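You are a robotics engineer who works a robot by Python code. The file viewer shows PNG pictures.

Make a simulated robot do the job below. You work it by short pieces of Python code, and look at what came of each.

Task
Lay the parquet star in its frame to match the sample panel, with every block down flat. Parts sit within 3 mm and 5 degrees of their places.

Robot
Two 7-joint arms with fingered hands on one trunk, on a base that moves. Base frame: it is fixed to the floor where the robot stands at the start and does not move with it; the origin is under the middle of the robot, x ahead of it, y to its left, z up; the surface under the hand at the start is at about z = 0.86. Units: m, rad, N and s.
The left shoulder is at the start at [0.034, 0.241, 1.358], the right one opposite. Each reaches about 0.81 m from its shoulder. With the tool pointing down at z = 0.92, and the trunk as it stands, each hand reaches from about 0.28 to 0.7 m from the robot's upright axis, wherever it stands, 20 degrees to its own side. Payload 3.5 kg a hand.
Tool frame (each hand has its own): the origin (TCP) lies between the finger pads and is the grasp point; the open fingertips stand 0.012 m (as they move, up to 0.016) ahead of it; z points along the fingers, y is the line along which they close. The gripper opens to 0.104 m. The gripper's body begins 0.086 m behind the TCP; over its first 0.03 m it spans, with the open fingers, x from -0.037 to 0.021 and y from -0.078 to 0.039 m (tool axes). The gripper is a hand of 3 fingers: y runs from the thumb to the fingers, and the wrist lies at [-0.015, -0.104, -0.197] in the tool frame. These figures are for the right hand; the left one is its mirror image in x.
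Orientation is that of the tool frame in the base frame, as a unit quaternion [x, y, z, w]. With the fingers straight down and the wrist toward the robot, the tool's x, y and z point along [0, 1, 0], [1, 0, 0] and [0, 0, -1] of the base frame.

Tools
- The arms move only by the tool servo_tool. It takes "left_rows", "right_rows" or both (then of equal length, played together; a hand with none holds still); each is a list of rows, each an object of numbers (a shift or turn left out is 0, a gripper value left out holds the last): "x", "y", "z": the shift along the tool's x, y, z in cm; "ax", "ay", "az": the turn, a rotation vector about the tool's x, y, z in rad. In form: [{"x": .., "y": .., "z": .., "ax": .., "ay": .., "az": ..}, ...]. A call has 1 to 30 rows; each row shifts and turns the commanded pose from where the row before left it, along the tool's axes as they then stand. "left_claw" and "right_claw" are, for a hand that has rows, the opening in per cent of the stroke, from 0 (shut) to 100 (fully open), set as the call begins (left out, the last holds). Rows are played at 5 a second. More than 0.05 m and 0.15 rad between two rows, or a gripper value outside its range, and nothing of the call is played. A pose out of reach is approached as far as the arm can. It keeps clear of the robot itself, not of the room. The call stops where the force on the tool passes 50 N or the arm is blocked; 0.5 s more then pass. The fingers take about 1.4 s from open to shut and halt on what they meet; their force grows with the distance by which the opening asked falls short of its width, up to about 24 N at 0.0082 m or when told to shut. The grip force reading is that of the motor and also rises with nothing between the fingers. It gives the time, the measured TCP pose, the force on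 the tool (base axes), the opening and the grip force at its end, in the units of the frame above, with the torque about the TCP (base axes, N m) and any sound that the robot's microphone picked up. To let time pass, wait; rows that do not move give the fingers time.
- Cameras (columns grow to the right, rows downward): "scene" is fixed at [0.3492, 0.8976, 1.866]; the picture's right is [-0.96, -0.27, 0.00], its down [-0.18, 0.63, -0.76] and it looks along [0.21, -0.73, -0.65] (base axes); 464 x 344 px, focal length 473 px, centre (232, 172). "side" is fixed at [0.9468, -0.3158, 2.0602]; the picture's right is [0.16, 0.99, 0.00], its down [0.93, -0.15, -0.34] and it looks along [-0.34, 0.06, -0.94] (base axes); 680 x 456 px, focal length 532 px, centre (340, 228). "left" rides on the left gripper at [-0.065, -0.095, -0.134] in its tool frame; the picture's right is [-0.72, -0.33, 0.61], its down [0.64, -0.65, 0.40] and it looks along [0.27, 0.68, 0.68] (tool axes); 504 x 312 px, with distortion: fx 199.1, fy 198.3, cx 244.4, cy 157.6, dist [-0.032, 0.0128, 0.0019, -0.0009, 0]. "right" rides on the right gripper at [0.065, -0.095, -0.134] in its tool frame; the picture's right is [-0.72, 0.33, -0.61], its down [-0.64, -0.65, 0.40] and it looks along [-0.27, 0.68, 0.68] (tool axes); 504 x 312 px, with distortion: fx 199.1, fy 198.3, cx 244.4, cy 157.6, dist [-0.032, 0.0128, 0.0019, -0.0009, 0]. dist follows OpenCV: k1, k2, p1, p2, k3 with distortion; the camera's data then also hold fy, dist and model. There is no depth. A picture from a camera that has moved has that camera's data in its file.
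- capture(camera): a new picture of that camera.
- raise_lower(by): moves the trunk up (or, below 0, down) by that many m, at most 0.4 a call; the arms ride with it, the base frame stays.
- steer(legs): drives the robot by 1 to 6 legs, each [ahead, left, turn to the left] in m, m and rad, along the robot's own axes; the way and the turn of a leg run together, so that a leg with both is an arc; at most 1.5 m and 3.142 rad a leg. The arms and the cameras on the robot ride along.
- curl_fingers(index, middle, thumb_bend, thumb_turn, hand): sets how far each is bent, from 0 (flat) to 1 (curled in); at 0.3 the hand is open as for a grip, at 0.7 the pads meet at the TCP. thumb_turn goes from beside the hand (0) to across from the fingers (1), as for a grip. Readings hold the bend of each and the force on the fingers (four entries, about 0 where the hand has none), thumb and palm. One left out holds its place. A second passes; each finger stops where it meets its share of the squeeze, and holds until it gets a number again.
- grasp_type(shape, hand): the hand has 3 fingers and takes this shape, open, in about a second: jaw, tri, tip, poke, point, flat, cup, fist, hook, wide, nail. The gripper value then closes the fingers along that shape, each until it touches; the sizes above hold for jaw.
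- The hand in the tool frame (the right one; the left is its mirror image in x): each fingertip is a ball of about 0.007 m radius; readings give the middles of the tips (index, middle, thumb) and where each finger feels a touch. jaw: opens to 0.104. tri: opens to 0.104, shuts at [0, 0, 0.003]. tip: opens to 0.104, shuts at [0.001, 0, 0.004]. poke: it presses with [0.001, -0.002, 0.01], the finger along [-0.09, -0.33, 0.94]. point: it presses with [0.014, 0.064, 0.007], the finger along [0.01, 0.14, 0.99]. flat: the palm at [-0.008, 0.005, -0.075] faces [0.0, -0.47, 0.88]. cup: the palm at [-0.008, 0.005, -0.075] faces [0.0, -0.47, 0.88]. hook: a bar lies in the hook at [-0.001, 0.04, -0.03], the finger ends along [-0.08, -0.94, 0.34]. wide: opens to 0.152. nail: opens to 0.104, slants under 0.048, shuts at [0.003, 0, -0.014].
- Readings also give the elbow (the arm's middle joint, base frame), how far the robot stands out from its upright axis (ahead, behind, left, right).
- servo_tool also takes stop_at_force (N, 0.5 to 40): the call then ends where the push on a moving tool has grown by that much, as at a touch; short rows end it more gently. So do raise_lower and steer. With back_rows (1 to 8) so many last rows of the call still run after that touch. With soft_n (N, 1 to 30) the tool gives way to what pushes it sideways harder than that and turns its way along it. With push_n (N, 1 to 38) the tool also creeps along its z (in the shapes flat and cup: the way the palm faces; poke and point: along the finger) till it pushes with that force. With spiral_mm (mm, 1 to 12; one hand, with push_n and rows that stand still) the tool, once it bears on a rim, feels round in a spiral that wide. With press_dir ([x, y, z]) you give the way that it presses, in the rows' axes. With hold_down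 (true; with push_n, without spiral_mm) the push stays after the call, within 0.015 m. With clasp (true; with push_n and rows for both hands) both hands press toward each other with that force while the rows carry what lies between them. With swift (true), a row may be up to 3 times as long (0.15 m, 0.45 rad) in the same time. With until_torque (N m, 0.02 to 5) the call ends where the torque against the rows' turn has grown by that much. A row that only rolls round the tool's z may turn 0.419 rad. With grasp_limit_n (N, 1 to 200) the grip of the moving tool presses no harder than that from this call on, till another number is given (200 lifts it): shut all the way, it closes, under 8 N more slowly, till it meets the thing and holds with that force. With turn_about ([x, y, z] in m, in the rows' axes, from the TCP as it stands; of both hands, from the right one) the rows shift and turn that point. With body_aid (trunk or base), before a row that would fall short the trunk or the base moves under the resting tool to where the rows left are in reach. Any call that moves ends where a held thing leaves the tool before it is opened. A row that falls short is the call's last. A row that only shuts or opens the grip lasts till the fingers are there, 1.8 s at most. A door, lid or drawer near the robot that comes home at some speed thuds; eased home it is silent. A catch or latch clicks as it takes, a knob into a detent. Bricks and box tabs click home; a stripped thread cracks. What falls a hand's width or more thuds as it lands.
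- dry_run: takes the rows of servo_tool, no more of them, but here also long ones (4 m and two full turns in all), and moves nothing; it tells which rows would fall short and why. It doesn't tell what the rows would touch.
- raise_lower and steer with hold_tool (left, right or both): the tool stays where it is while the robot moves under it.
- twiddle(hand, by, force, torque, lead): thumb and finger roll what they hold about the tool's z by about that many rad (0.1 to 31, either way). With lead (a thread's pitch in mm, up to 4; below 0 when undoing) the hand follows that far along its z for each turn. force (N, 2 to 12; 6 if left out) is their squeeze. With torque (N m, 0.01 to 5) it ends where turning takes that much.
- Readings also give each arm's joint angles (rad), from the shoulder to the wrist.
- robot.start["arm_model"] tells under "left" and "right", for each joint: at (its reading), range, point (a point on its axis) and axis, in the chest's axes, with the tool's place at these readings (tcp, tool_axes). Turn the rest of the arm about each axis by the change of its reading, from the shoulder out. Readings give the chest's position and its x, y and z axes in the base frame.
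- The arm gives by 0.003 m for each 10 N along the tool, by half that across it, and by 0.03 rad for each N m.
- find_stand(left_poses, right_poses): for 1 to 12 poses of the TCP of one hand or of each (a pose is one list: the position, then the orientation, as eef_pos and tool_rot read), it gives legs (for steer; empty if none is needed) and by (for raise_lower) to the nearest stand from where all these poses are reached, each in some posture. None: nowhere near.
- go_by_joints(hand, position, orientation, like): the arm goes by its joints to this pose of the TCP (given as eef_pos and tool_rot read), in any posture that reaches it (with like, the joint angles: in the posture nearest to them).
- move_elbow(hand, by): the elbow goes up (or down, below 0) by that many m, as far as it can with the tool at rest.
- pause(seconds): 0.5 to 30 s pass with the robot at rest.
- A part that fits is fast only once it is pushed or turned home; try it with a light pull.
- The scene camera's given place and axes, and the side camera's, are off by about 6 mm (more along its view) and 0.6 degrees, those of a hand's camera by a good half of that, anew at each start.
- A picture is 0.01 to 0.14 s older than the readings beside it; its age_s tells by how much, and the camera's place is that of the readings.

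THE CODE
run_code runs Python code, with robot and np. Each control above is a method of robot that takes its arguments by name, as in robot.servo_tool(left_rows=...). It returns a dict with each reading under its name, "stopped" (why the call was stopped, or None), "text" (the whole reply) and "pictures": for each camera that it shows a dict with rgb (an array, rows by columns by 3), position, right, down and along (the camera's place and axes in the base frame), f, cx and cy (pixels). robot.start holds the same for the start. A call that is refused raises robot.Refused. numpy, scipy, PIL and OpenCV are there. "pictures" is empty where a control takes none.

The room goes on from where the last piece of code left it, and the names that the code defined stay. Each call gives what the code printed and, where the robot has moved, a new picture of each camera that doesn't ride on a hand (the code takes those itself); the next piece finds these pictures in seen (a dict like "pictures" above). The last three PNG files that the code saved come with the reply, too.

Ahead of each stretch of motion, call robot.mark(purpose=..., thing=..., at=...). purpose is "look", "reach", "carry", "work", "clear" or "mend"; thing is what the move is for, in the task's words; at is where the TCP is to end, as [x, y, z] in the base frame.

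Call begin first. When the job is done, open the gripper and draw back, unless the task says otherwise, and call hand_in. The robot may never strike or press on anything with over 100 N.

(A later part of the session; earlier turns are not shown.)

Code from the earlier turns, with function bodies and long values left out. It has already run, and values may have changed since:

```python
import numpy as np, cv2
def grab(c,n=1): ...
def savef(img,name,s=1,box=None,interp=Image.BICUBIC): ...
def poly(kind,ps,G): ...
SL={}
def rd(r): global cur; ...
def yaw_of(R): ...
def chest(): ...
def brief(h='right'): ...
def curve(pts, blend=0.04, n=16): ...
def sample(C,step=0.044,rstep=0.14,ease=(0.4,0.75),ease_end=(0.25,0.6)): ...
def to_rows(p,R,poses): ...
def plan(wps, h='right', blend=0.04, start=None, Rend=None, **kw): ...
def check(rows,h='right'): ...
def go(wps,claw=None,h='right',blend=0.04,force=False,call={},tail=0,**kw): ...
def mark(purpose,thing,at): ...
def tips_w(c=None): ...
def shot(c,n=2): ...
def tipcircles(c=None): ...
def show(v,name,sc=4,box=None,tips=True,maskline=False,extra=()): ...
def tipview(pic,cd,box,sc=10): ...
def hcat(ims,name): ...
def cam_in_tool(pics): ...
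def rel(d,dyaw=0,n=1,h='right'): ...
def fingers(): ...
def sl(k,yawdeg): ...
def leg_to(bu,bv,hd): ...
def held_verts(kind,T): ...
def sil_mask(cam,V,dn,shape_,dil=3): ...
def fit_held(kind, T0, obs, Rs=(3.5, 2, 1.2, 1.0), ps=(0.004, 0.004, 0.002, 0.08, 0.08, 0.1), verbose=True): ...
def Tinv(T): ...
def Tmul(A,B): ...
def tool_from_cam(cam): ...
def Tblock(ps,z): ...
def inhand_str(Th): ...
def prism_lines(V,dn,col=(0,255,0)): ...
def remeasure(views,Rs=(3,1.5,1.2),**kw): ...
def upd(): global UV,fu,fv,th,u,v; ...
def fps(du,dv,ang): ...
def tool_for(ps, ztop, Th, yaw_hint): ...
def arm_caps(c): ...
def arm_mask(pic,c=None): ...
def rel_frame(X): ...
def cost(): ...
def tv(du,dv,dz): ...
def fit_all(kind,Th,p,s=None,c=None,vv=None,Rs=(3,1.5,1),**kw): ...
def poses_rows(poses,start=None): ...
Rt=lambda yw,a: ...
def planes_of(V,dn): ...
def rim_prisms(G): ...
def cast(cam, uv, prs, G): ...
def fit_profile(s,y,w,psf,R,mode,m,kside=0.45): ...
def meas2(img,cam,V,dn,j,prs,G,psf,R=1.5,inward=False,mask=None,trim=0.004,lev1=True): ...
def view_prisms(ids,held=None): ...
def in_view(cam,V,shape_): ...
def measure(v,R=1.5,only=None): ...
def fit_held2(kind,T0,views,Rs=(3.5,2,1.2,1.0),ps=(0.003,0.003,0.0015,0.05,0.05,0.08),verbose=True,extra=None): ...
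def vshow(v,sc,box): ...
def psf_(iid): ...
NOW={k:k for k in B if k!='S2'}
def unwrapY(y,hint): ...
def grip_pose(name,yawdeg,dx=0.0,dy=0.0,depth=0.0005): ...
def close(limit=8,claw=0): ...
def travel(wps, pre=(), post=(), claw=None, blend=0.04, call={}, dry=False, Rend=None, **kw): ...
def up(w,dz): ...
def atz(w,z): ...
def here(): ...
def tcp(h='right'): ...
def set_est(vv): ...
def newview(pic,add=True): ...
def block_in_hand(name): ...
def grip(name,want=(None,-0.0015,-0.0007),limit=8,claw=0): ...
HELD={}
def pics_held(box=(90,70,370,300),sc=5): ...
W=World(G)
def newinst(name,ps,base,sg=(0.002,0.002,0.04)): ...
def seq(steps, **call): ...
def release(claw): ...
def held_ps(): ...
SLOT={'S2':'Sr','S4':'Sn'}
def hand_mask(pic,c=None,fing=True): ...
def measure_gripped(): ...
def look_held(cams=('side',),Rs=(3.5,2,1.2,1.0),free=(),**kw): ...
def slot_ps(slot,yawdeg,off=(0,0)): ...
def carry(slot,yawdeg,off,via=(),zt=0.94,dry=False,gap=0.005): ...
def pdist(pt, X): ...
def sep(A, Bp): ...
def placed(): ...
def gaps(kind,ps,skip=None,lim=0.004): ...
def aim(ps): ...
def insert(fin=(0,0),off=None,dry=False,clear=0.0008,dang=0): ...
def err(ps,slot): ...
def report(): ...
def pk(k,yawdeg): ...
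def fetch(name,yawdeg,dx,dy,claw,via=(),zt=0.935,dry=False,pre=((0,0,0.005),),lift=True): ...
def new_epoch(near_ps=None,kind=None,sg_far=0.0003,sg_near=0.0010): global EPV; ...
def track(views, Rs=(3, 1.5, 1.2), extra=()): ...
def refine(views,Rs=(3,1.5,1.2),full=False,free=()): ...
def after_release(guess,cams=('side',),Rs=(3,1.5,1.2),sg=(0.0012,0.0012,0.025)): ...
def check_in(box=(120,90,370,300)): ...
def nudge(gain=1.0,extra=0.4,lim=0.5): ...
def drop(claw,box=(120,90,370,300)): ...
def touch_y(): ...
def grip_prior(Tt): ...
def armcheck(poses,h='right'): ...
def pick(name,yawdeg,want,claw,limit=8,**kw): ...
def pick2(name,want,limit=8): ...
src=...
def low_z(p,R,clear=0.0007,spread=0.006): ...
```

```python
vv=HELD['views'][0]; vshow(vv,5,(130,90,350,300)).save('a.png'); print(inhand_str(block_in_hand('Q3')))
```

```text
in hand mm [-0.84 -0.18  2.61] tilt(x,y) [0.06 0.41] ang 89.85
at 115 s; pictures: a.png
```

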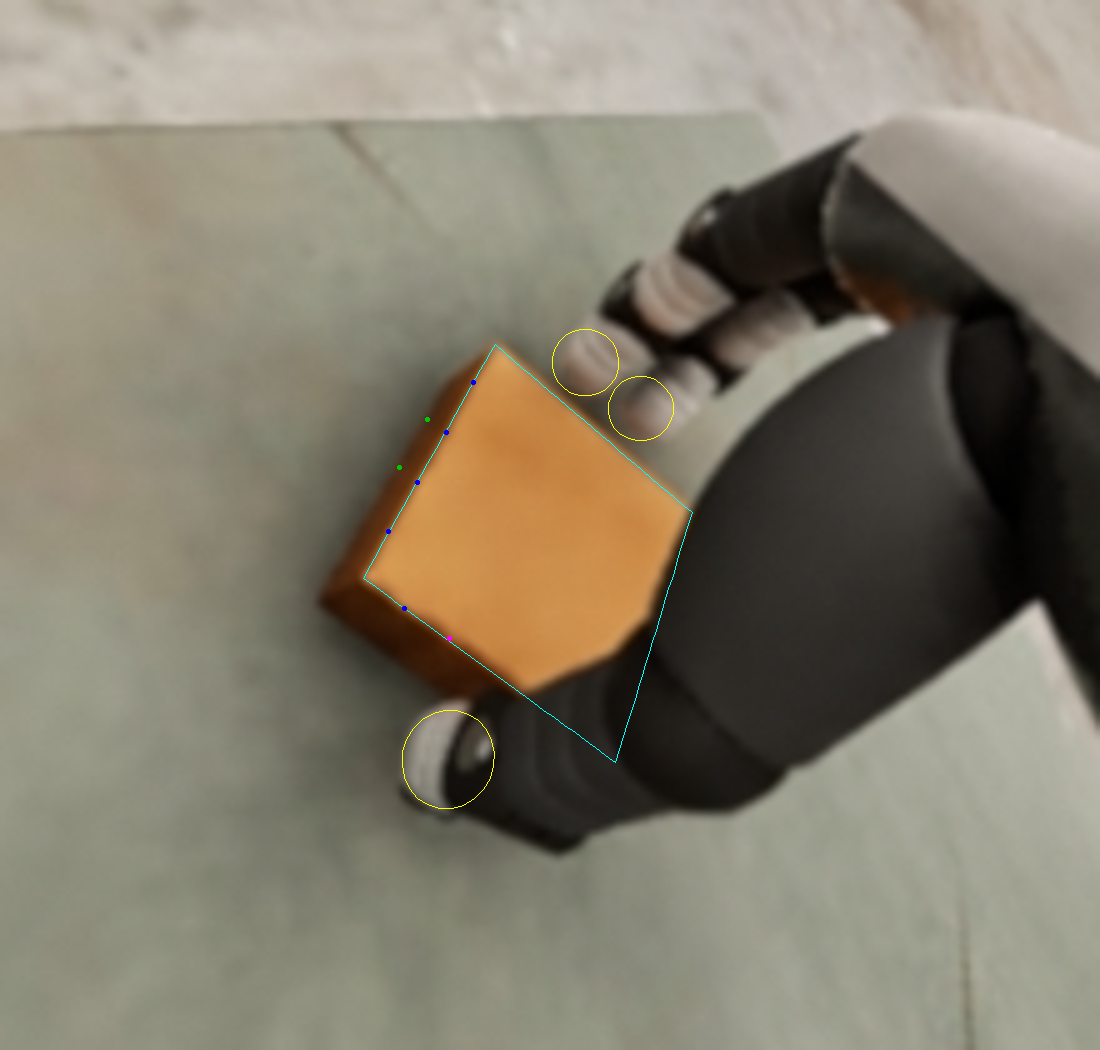

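```python
grip('Q3',want=(-0.001,-0.0012,-0.0003),limit=8); measure_gripped(); vshow(HELD['views'][0],6,(140,110,320,280)).save('c.png')
for off in [(7,2),(7,1),(6,2),(8,2)]:
    print(off,gaps('Q',slot_ps('Qfr',0,off),lim=0.01))
print('fin',gaps('Q',slot_ps('Qfr',0,(0,0))))
carry('Qfr',0,(7,2),dry=True)
```

```text
before in hand mm [-0.84 -0.18  2.61] tilt(x,y) [0.06 0.41] ang 89.85 fix [0.  1.  2.9]
t=117.2 stop=None uv=[0.8443 0.33  ] z=0.8796 yaw=34.85 tilt=[ 0.15 -0.38] F=[-0.5, 1.0, -0.5] gap=0.0528 gf=8.6 elbow=[0.639 0.039 1.199] q=[ 1.33  0.49 -1.78  0.83  1.03 -0.62  0.93]
   > right_touch: [[0.0059, 0.0279, 0.0039], [-0.0115, 0.0281, 0.0041], [-0.0002, -0.0278, 0.003]]
    ['right_bend: [0.5, 0.49, 0.49, 1.0]', 'right_finger forces: [2.3, 0.3, 0.0, 0.0, 2.7, 0.0]', 'right_fingertips: [[0.0062, 0.033, 0.0042], [-0.0115, 0.0345, 0.0036], [0.0, -0.0339, 0.0031]]', 'right_touch: [[0.0059, 0.0279, 0.0039], [-0.0115, 0.0281, 0.0041], [-0.0002, -0.0278, 0.003]]']
   views [('right', 7, 0.05, [0.5, 0.3, 0.0, -0.6, 0.8, -0.0]), ('side', 192, 0.11, '')]
   gripped in hand mm [-0.67 -0.57 -0.53] tilt(x,y) [-0.03  0.42] ang 89.66
(7, 2) {'Sr': 3.1, 'Tr': 8.0, 'd6': 4.6}
(7, 1) {'Sr': 2.1, 'Tr': 8.0, 'd6': 4.6}
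(6, 2) {'Sr': 3.1, 'Tr': 7.0, 'd6': 3.6}
(8, 2) {'Sr': 3.1, 'Tr': 9.0, 'd6': 5.6}
fin {'Sr': 1.1, 'Tr': 1.0, 'd6': -2.4}
NOT MOVED: 18 every row is in reach elbow min z 1.198 panel 0.101 ik err 0.0002 elbow end [ 0.59 -0.28  1.27]
at 117 s; pictures: scene, side, c.png
```

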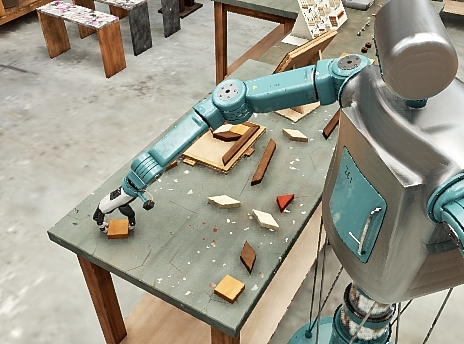

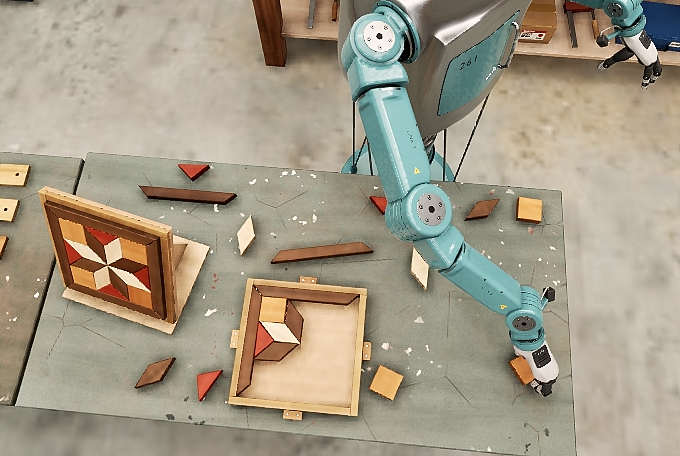

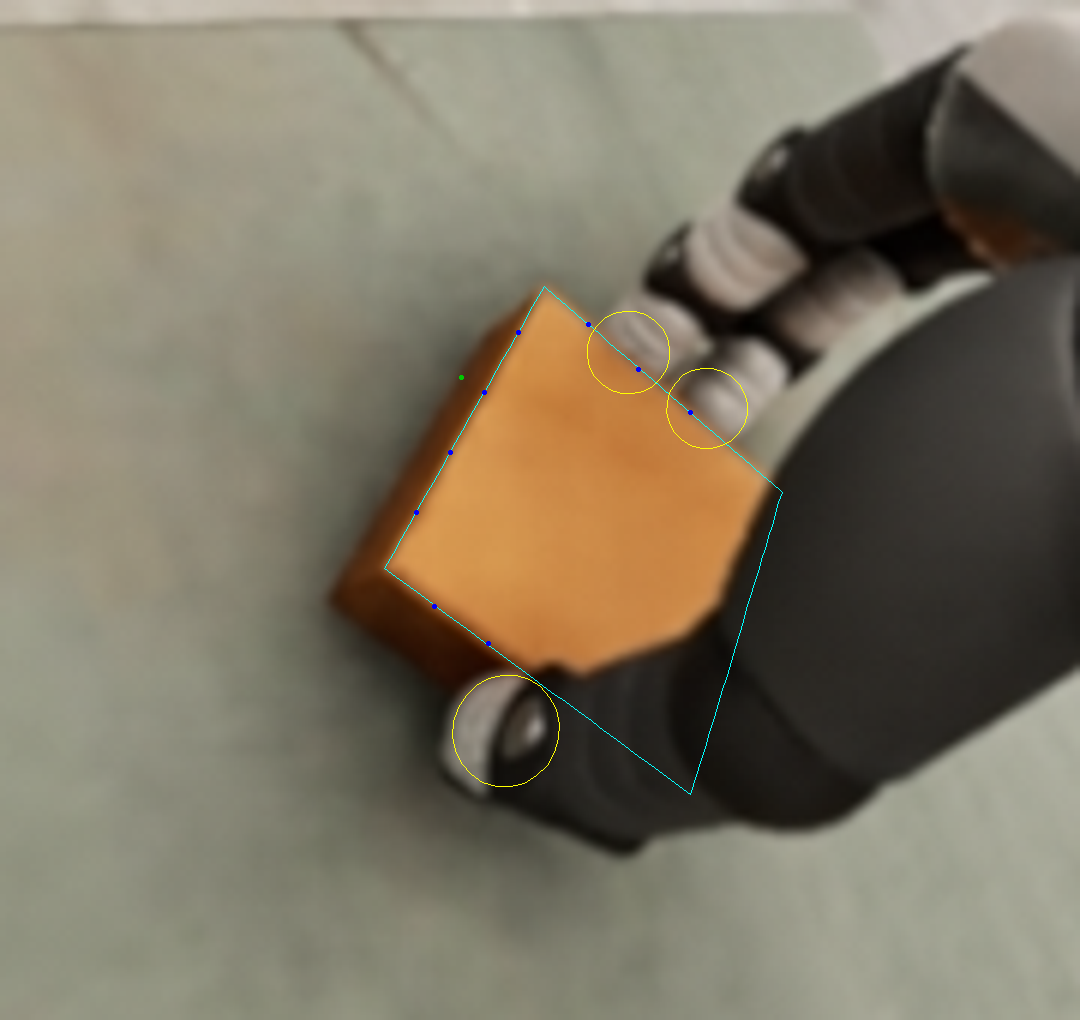

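```python
r=carry('Qfr',0,(7,1.2))
if r is not None:
    T=look_held(); pics_held((120,90,370,300),5); insert(fin=(-0.3,0.0),dry=True)
```

```text
t=121.2 stop=None uv=[ 0.9185 -0.232 ] z=0.9151 yaw=0.42 tilt=[-0.07  0.09] F=[0.5, -0.4, 0.0] gap=0.0510 gf=8.1 elbow=[ 0.588 -0.276  1.27 ] q=[ 1.28  1.63 -1.92  1.2   1.43 -0.32  0.64]
   > right_touch: [[0.0063, 0.0269, 0.0043], [-0.0114, 0.0269, 0.0031], [-0.0005, -0.0283, 0.003]]
   rows 18 miss mm [1.16 1.47 0.79] yaw deg 0.08
    ['right_bend: [0.51, 0.51, 0.51, 1.0]', 'right_finger forces: [5.4, 2.1, 0.0, 0.0, 7.4, 0.0]', 'right_fingertips: [[0.0058, 0.0318, 0.0038], [-0.011, 0.0333, 0.0032], [0.0, -0.0339, 0.0031]]', 'right_touch: [[0.0063, 0.0269, 0.0043], [-0.0114, 0.0269, 0.0031], [-0.0005, -0.0283, 0.003]]']
   views [('right', 126, 0.13, [0.6, -0.9, 1.0, -0.9, -1.5, -0.2])]
   held n [11] mad 0.26 sd [0.27 0.22 0.51] [0.6  0.81 0.42]
   hand only  in hand mm [-0.53 -0.11 -0.64] tilt(x,y) [0.4  0.76] ang 88.95
   held n [11, 3] mad 0.21 sd [0.27 0.21 0.49] [0.6  0.81 0.4 ]
   all        in hand mm [-0.57 -0.07 -0.55] tilt(x,y) [0.41 0.78] ang 88.98
   bottom corners (frame mm) [[105.5, -38.0], [50.2, -37.4], [49.6, -92.7], [104.9, -93.3]] over floor [22.7 23.6 24.1 23.2]
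   fix [-3.07 -1.1 ] yaw 0.62 down -9.9 slide [-7.3 -1.2] gaps on entry {'Sr': 2.3, 'd6': 3.5} at the end {'Sr': 1.1, 'Tr': 1.2, 'd6': -3.8}
at 121 s; pictures: scene, side, a.png, b.png
```

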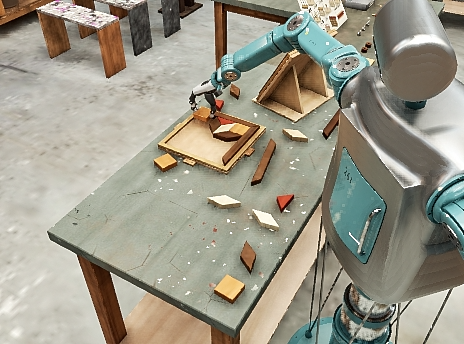

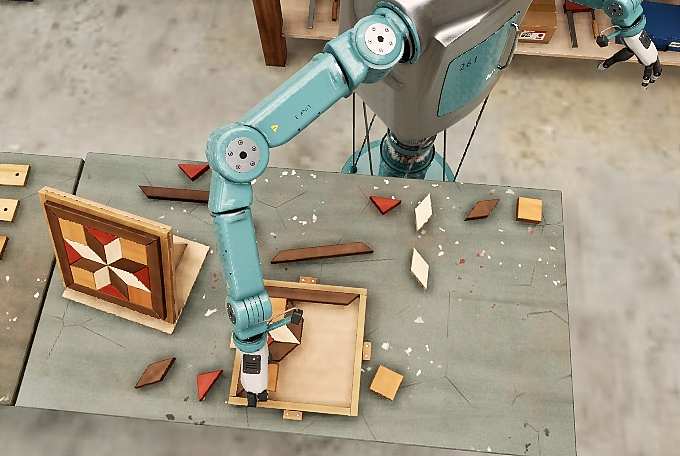

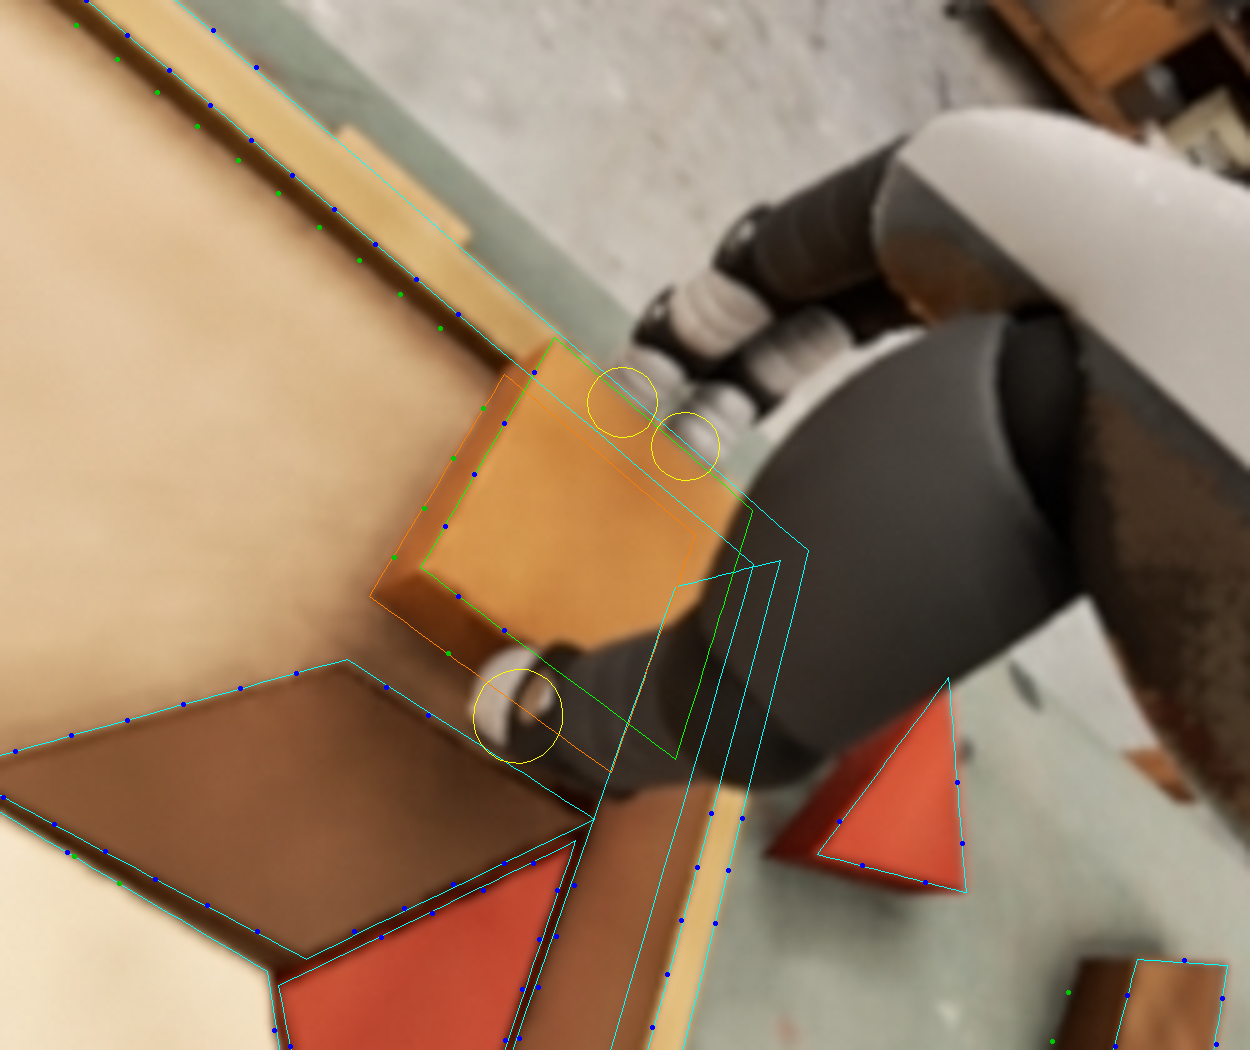

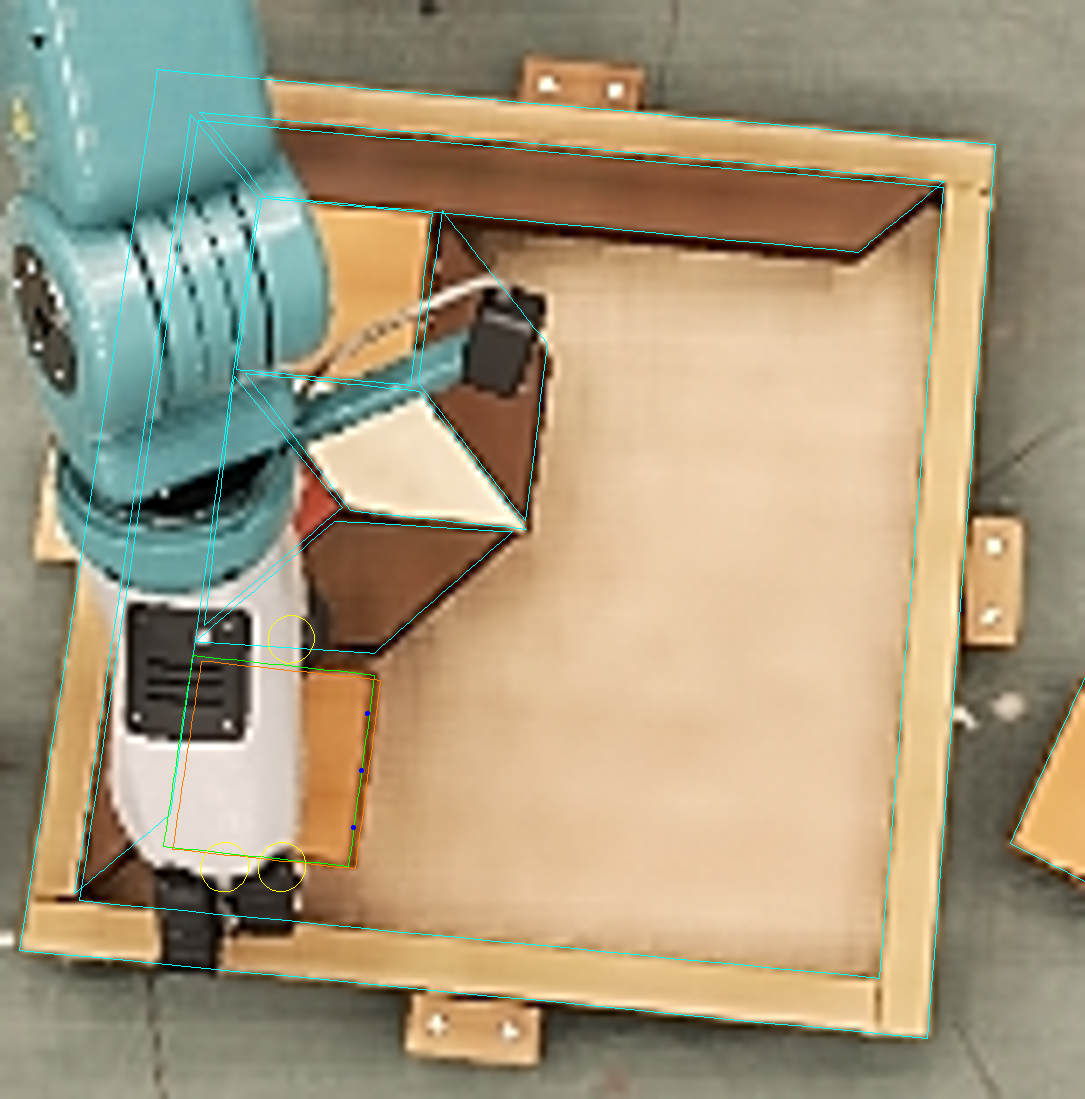

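```python
insert(fin=(-0.3,0.1),off=(7.5,0.8)); g0=check_in(); report()
```

```text
fix [-2.57 -1.5 ] yaw 0.62 down -9.9 slide [-7.8 -0.7] gaps on entry {'Sr': 1.9, 'd6': 4.0} at the end {'Sr': 1.2, 'Tr': 1.2, 'd6': -3.8}
t=123.0 stop=None uv=[ 0.9085 -0.2352] z=0.9038 yaw=0.83 tilt=[0. 0.] F=[0.6, 0.3, -0.3] gap=0.0504 gf=8.1 elbow=[ 0.585 -0.282  1.274] q=[ 1.25  1.65 -1.94  1.24  1.34 -0.28  0.74]
   > right_touch: [[0.0065, 0.0277, 0.0041], [-0.011, 0.0268, 0.0032], [0.0003, -0.0277, 0.0034]]
    ['right_bend: [0.51, 0.5, 0.51, 1.0]', 'right_finger forces: [5.9, 2.5, 0.1, 0.0, 7.1, 0.0]', 'right_fingertips: [[0.0058, 0.0318, 0.0038], [-0.011, 0.0333, 0.0032], [0.0, -0.0339, 0.0031]]', 'right_touch: [[0.0065, 0.0277, 0.0041], [-0.011, 0.0268, 0.0032], [0.0003, -0.0277, 0.0034]]']
   views [('right', 131, 0.13, [-0.6, -0.7, -0.3, -1.3, -2.5, -3.0])]
   held n [11] mad 0.35 sd [0.28 0.22 0.47] [0.62 0.61 0.33]
   hand only  in hand mm [-0.61 -0.02 -0.99] tilt(x,y) [ 0.39 -0.  ] ang 89.31
   held n [11, 3] mad 0.30 sd [0.28 0.21 0.45] [0.63 0.62 0.32]
   all        in hand mm [-0.63  0.05 -0.92] tilt(x,y) [ 0.36 -0.05] ang 89.35
   bottom corners (frame mm) [[93.5, -39.4], [38.2, -39.7], [38.4, -95.0], [93.8, -94.8]] over floor [12.9 12.9 13.4 13.3]
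   now [-1.62  0.42  0.29] wanted [-0.3  0.1  0. ] {'Sr': 1.5, 'Tr': 1.1, 'd6': -3.3}
   S2 Sr [-0.71 -0.94  0.35] {'Sn': 2.6, 'Qnr': 1.1, 'Tr': 0.8, 'd6': -1.3}
   S4 Sn [-0.6   1.03 -0.23] {'Sr': 2.6, 'Qnr': 0.3, 'd4': -0.5}
   Q2 Qnr [-0.98 -0.71  0.15] {'Sr': 1.1, 'Sn': 0.3, 'd5': 0.5, 'Tr': 1.0}
   D2 d4 [-2.11  2.15  0.18] {'Sn': -0.5, 'd5': 1.2}
   L4 d5 [-1.12  1.94  0.33] {'Qnr': 0.5, 'd4': 1.2, 'Tr': 2.1}
   T3 Tr [-1.41 -0.61  0.74] {'Sr': 0.8, 'Qnr': 1.0, 'd5': 2.1, 'd6': 1.3}
   D3 d6 [ 1.85 -3.05  0.73] {'Sr': -1.3, 'Tr': 1.3}
at 123 s; pictures: scene, side, a.png, b.png
```

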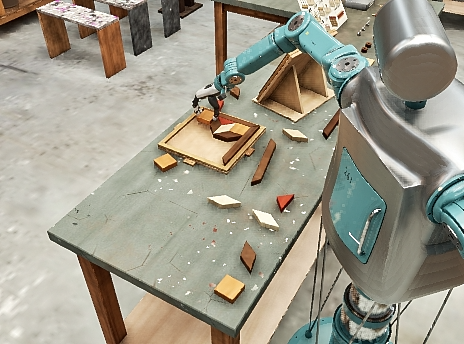

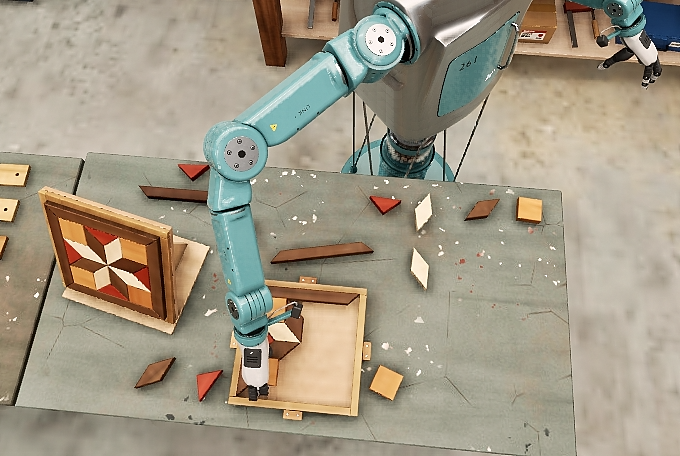

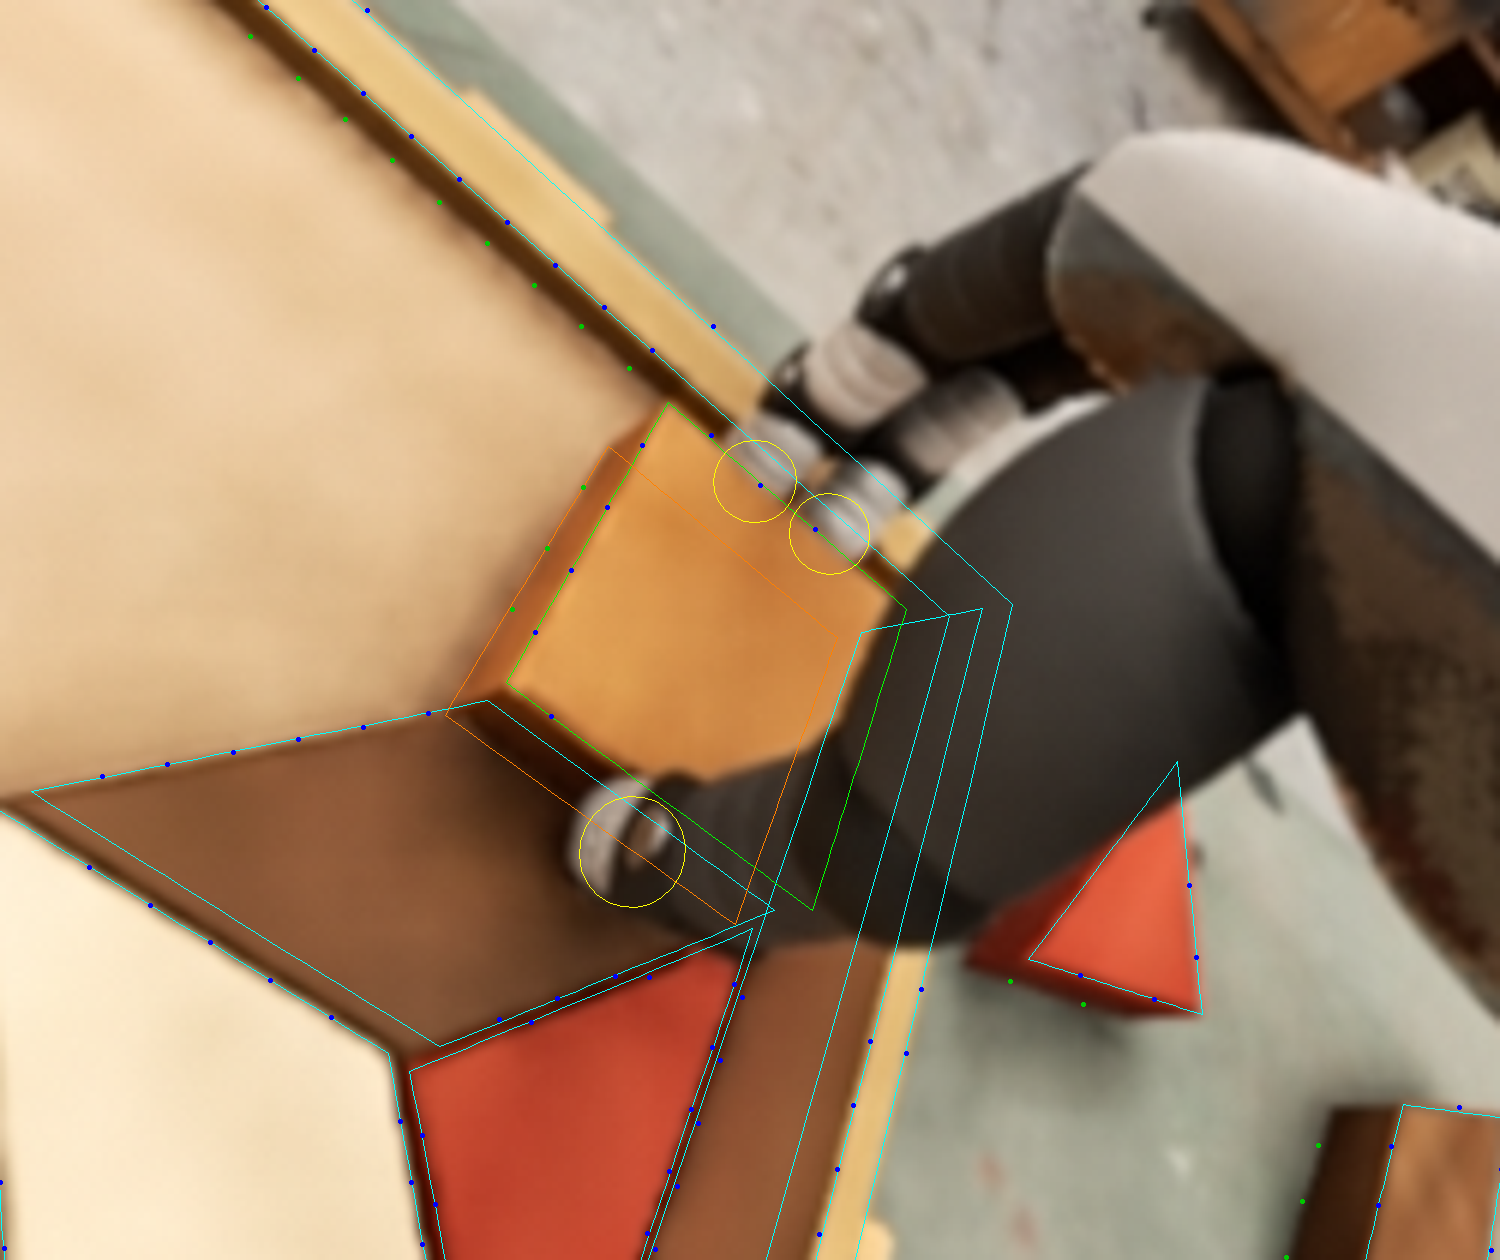

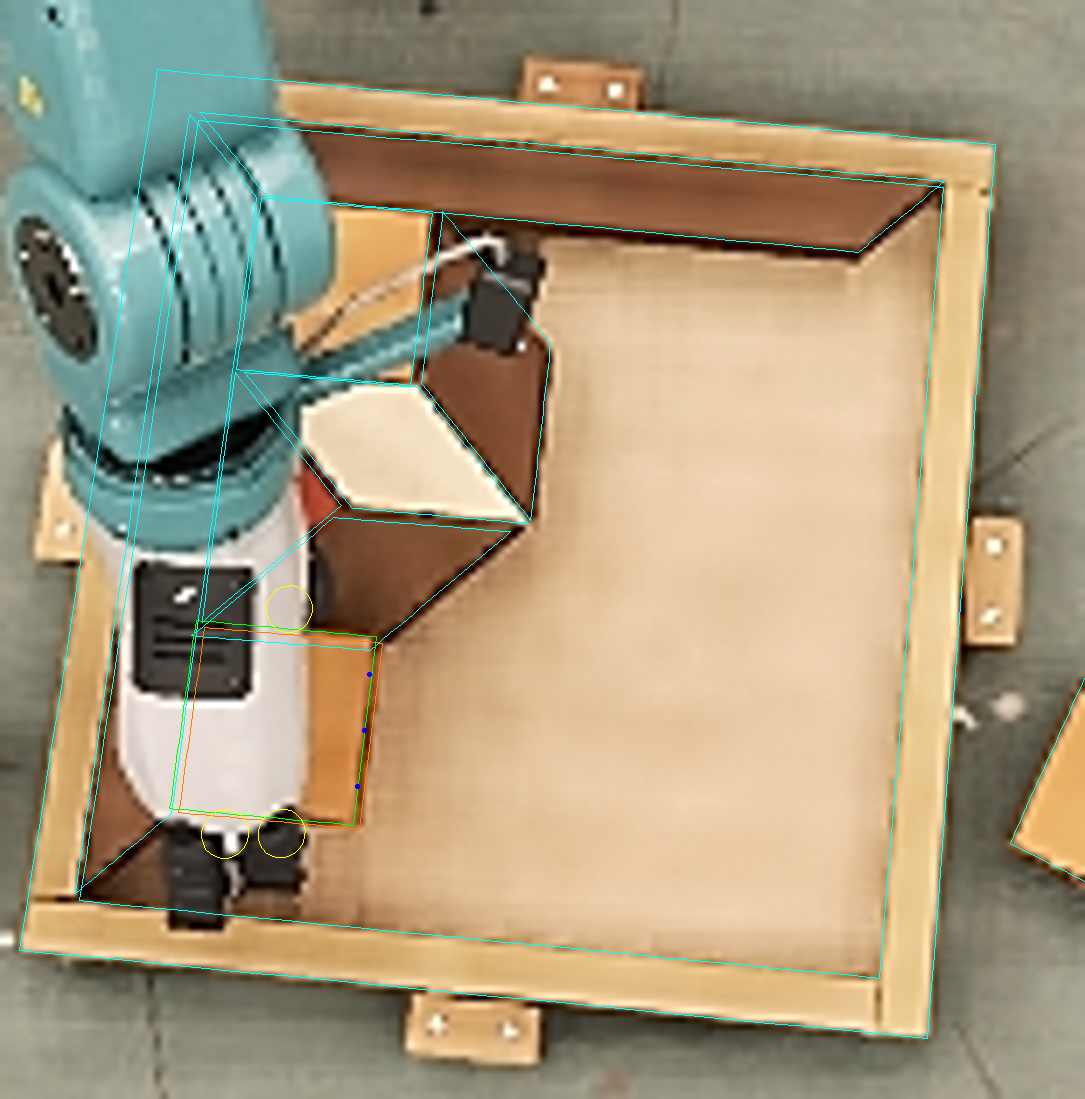

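```python
src='''
def reseed(name,du,dv,da=0,sg=0.0015):
    s=SL[SLOT[name]]; o=W.I[NOW[name]]; e=err(o['ps'],SLOT[name]); ps=o['ps'].copy(); ps[:2]+=tv(du-e[0],dv-e[1],0)[:2]/1000; ps[2]+=np.radians(da-e[2])
    o['ps']=ps; o['ps0']=ps.copy(); o['sg']=(sg,sg,sg/0.05)
'''
open('lib17.py','a').write(src); exec(src)
reseed('D3',-1.3,0.2,0.5); track([HELD['views'][0]],Rs=(2,1.5,1.2)); report()
k=drop(60)
```

```text
views [('right', 143, 0.12, [-0.6, -0.7, -0.3, -1.4, -2.5, -3.0])]
   S2 Sr [-0.71 -1.04  0.36] {'Sn': 2.7, 'Qnr': 1.3, 'Tr': 1.2, 'd6': 0.5}
   S4 Sn [-0.6   1.03 -0.23] {'Sr': 2.7, 'Qnr': 0.3, 'd4': -0.4}
   Q2 Qnr [-0.98 -0.71  0.15] {'Sr': 1.3, 'Sn': 0.3, 'd5': 0.4, 'Tr': 0.8}
   D2 d4 [-2.09  2.13  0.32] {'Sn': -0.4, 'd5': 1.2}
   L4 d5 [-1.19  1.9   0.31] {'Qnr': 0.4, 'd4': 1.2, 'Tr': 2.0, 'd6': 1.4}
   T3 Tr [-1.56 -0.56  0.34] {'Sr': 1.2, 'Qnr': 0.8, 'd5': 2.0, 'd6': 1.2}
   D3 d6 [-0.01 -1.3   0.55] {'Sr': 0.5, 'd5': 1.4, 'Tr': 1.2}
t=124.2 stop=None uv=[ 0.9079 -0.2366] z=0.9051 yaw=0.83 tilt=[0. 0.] F=[0.3, -0.2, 0.4] gap=0.0628 gf=0.0 elbow=[ 0.583 -0.281  1.274] q=[ 1.25  1.65 -1.94  1.25  1.35 -0.28  0.73]
    ['right_bend: [0.46, 0.47, 0.46, 0.99]', 'right_finger forces: [0.0, 0.0, 0.1, 0.0, 0.0, 0.0]', 'right_fingertips: [[0.0053, 0.0377, 0.004], [-0.0107, 0.0381, 0.0042], [0.0005, -0.0398, 0.0029]]']
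   views [('right', 160, 0.13, [-1.0, -0.4, 0.0, -1.6, -1.8, -1.4]), ('side', 132, 0.11, '')]
   laid Q3 [-2.16  3.59 -0.01] drop shift [-0.54  3.17 -0.3 ] sd [0.35 0.12 0.22]
   S2 Sr [-0.71 -0.92  0.39] {'Sn': 2.7, 'Qnr': 1.2, 'Tr': 0.9, 'd6': 0.1}
   S4 Sn [-0.7   1.03 -0.2 ] {'Sr': 2.7, 'Qnr': 0.4, 'd4': -0.3}
   Q2 Qnr [-0.98 -0.71  0.15] {'Sr': 1.2, 'Sn': 0.4, 'd5': 0.4, 'Tr': 0.7}
   D2 d4 [-2.06  2.1   0.42] {'Sn': -0.3, 'd5': 1.2}
   L4 d5 [-1.19  1.84  0.2 ] {'Qnr': 0.4, 'd4': 1.2, 'Tr': 2.0, 'd6': 1.5}
   T3 Tr [-1.58 -0.59  0.18] {'Sr': 0.9, 'Qnr': 0.7, 'd5': 2.0, 'd6': 1.1}
   D3 d6 [-0.07 -1.43  0.28] {'Sr': 0.1, 'd5': 1.5, 'Tr': 1.1, 'Qfr': -1.7}
   Q3 Qfr [-2.16  3.59 -0.01] {'d6': -1.7}
at 124 s; pictures: scene, side, a.png, b.png
```

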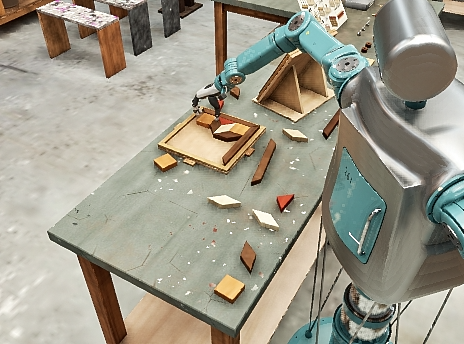

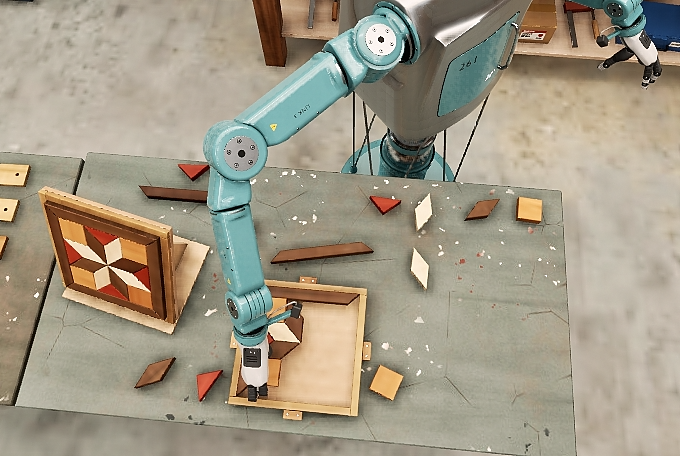

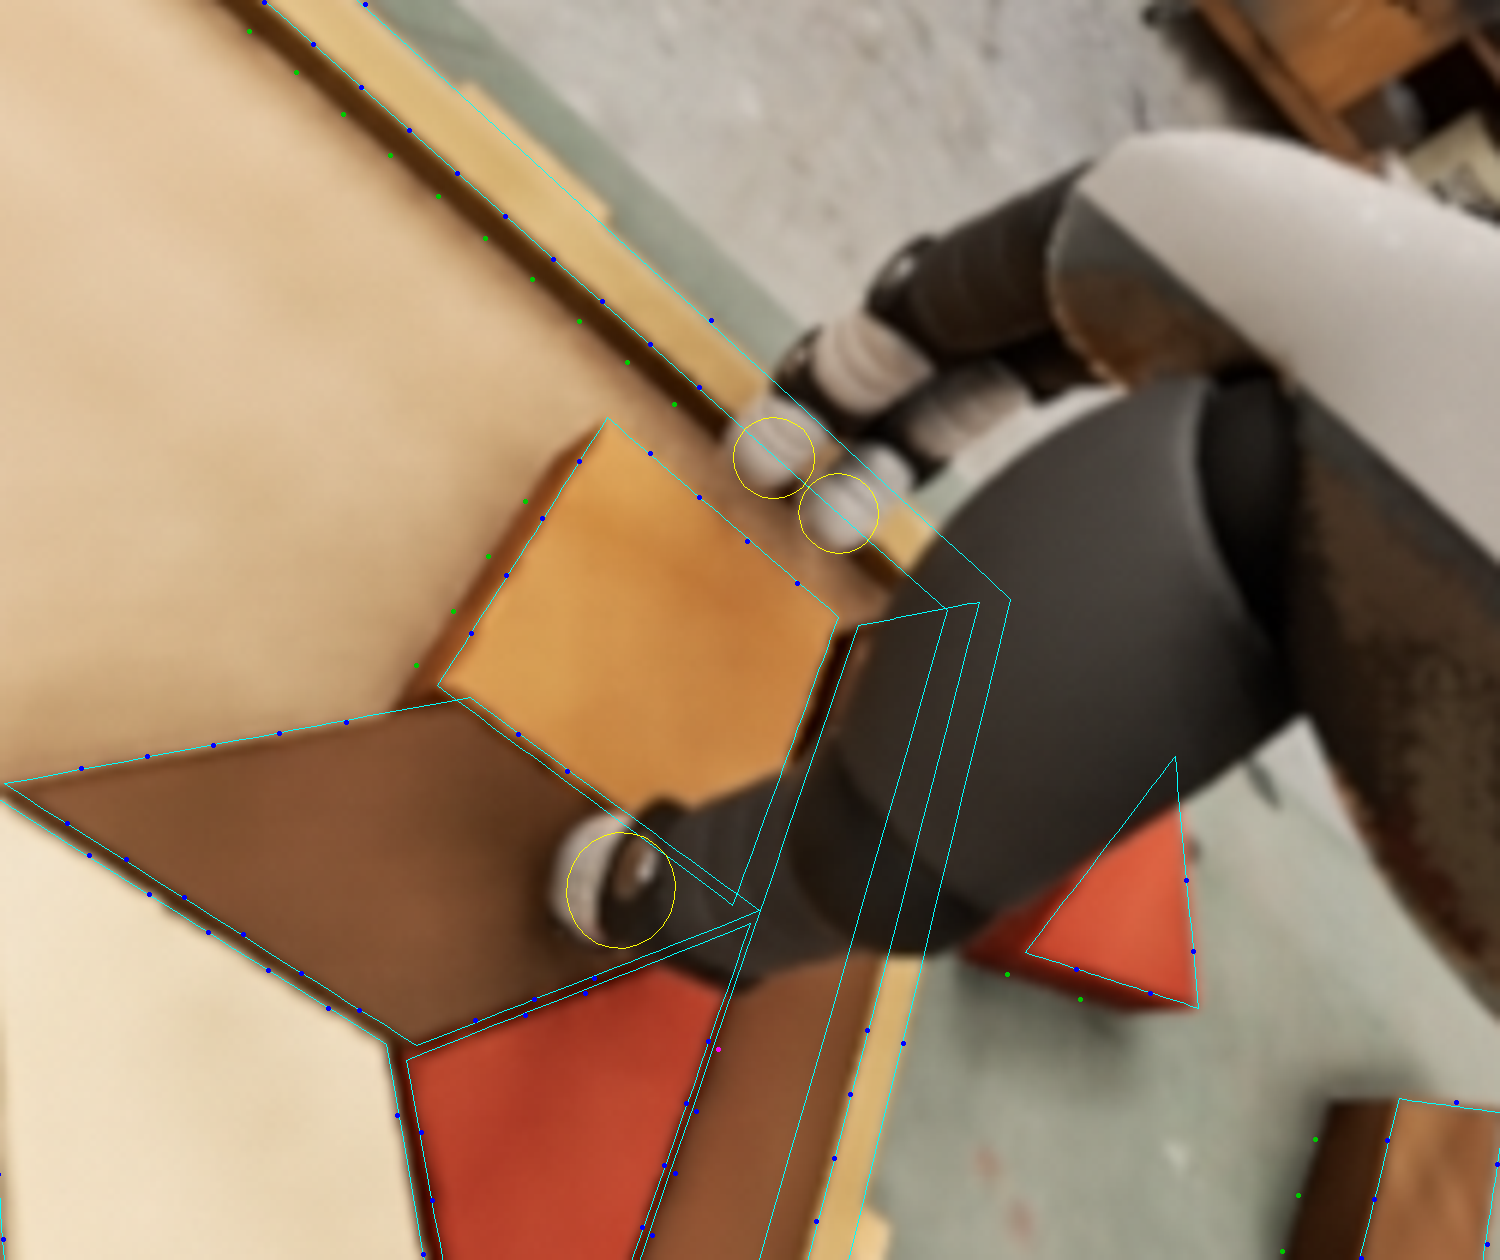

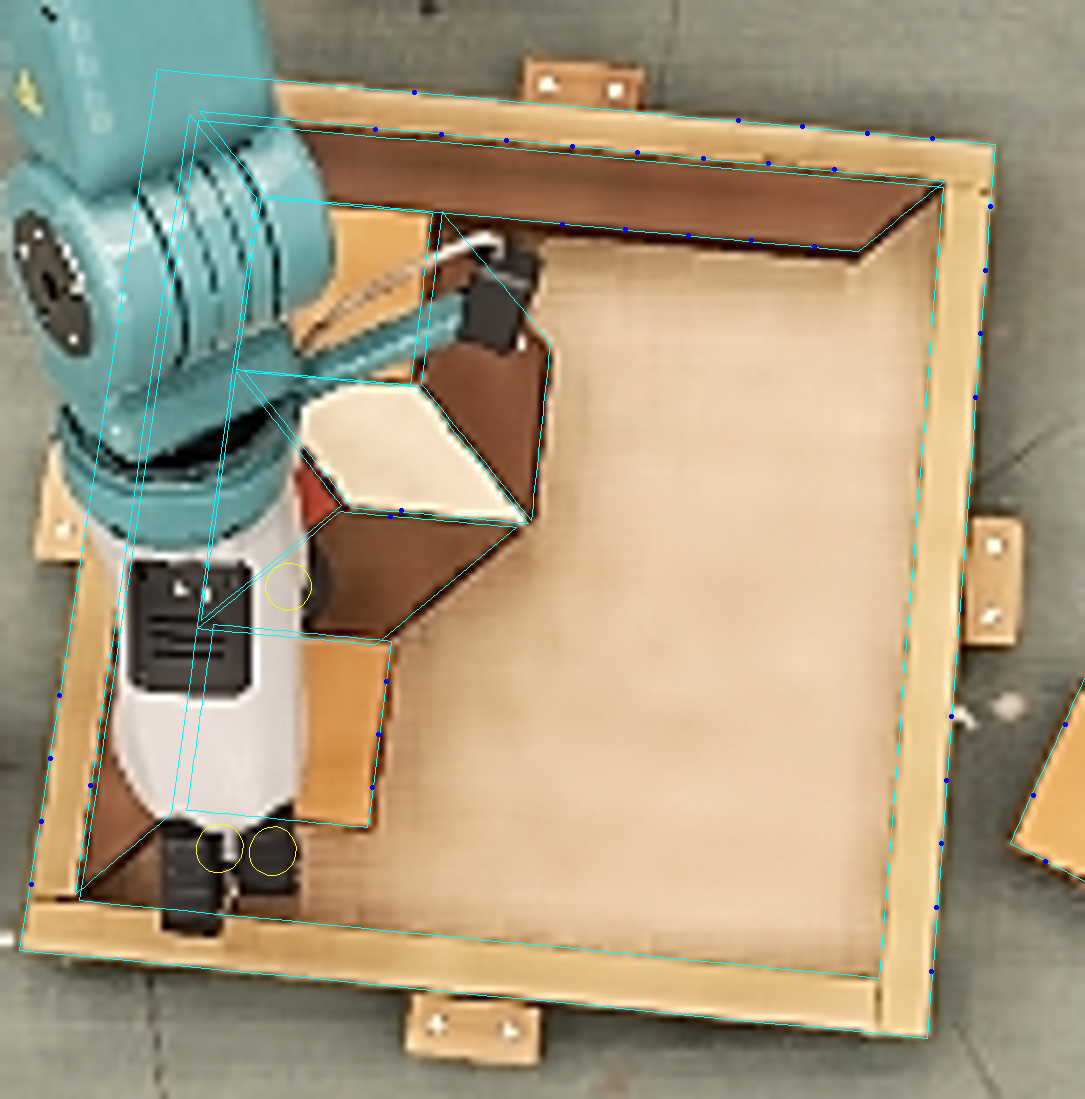

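```python
vv=HELD['views'][0]; p=grab('right',6)
img=p['img']; g=255*(np.clip(img,0,255)/255)**0.7
savef(g,'a.png',6,(90,140,290,312))
print(W.G)
```

```text
{'aq': np.float64(0.05532804136858534), 'ad': np.float64(0.0553669473833417), 'at': np.float64(0.054578721222987445), 'Ls': np.float64(0.24166128182132077), 'ws': np.float64(0.025470840169867837), 'h': np.float64(0.01793407422974264), 'zt': np.float64(0.861935485456631), 'fx': np.float64(0.7727365686944934), 'fy': np.float64(-0.3754865221171762), 'fth': np.float64(-0.2555637722525563), 'Fo': np.float64(0.2749813611413808), 'Fi': np.float64(0.24354647202332236), 'zr': np.float64(0.8822432747129626), 'zf': np.float64(0.873970678061317)}
at 124 s; pictures: a.png
```

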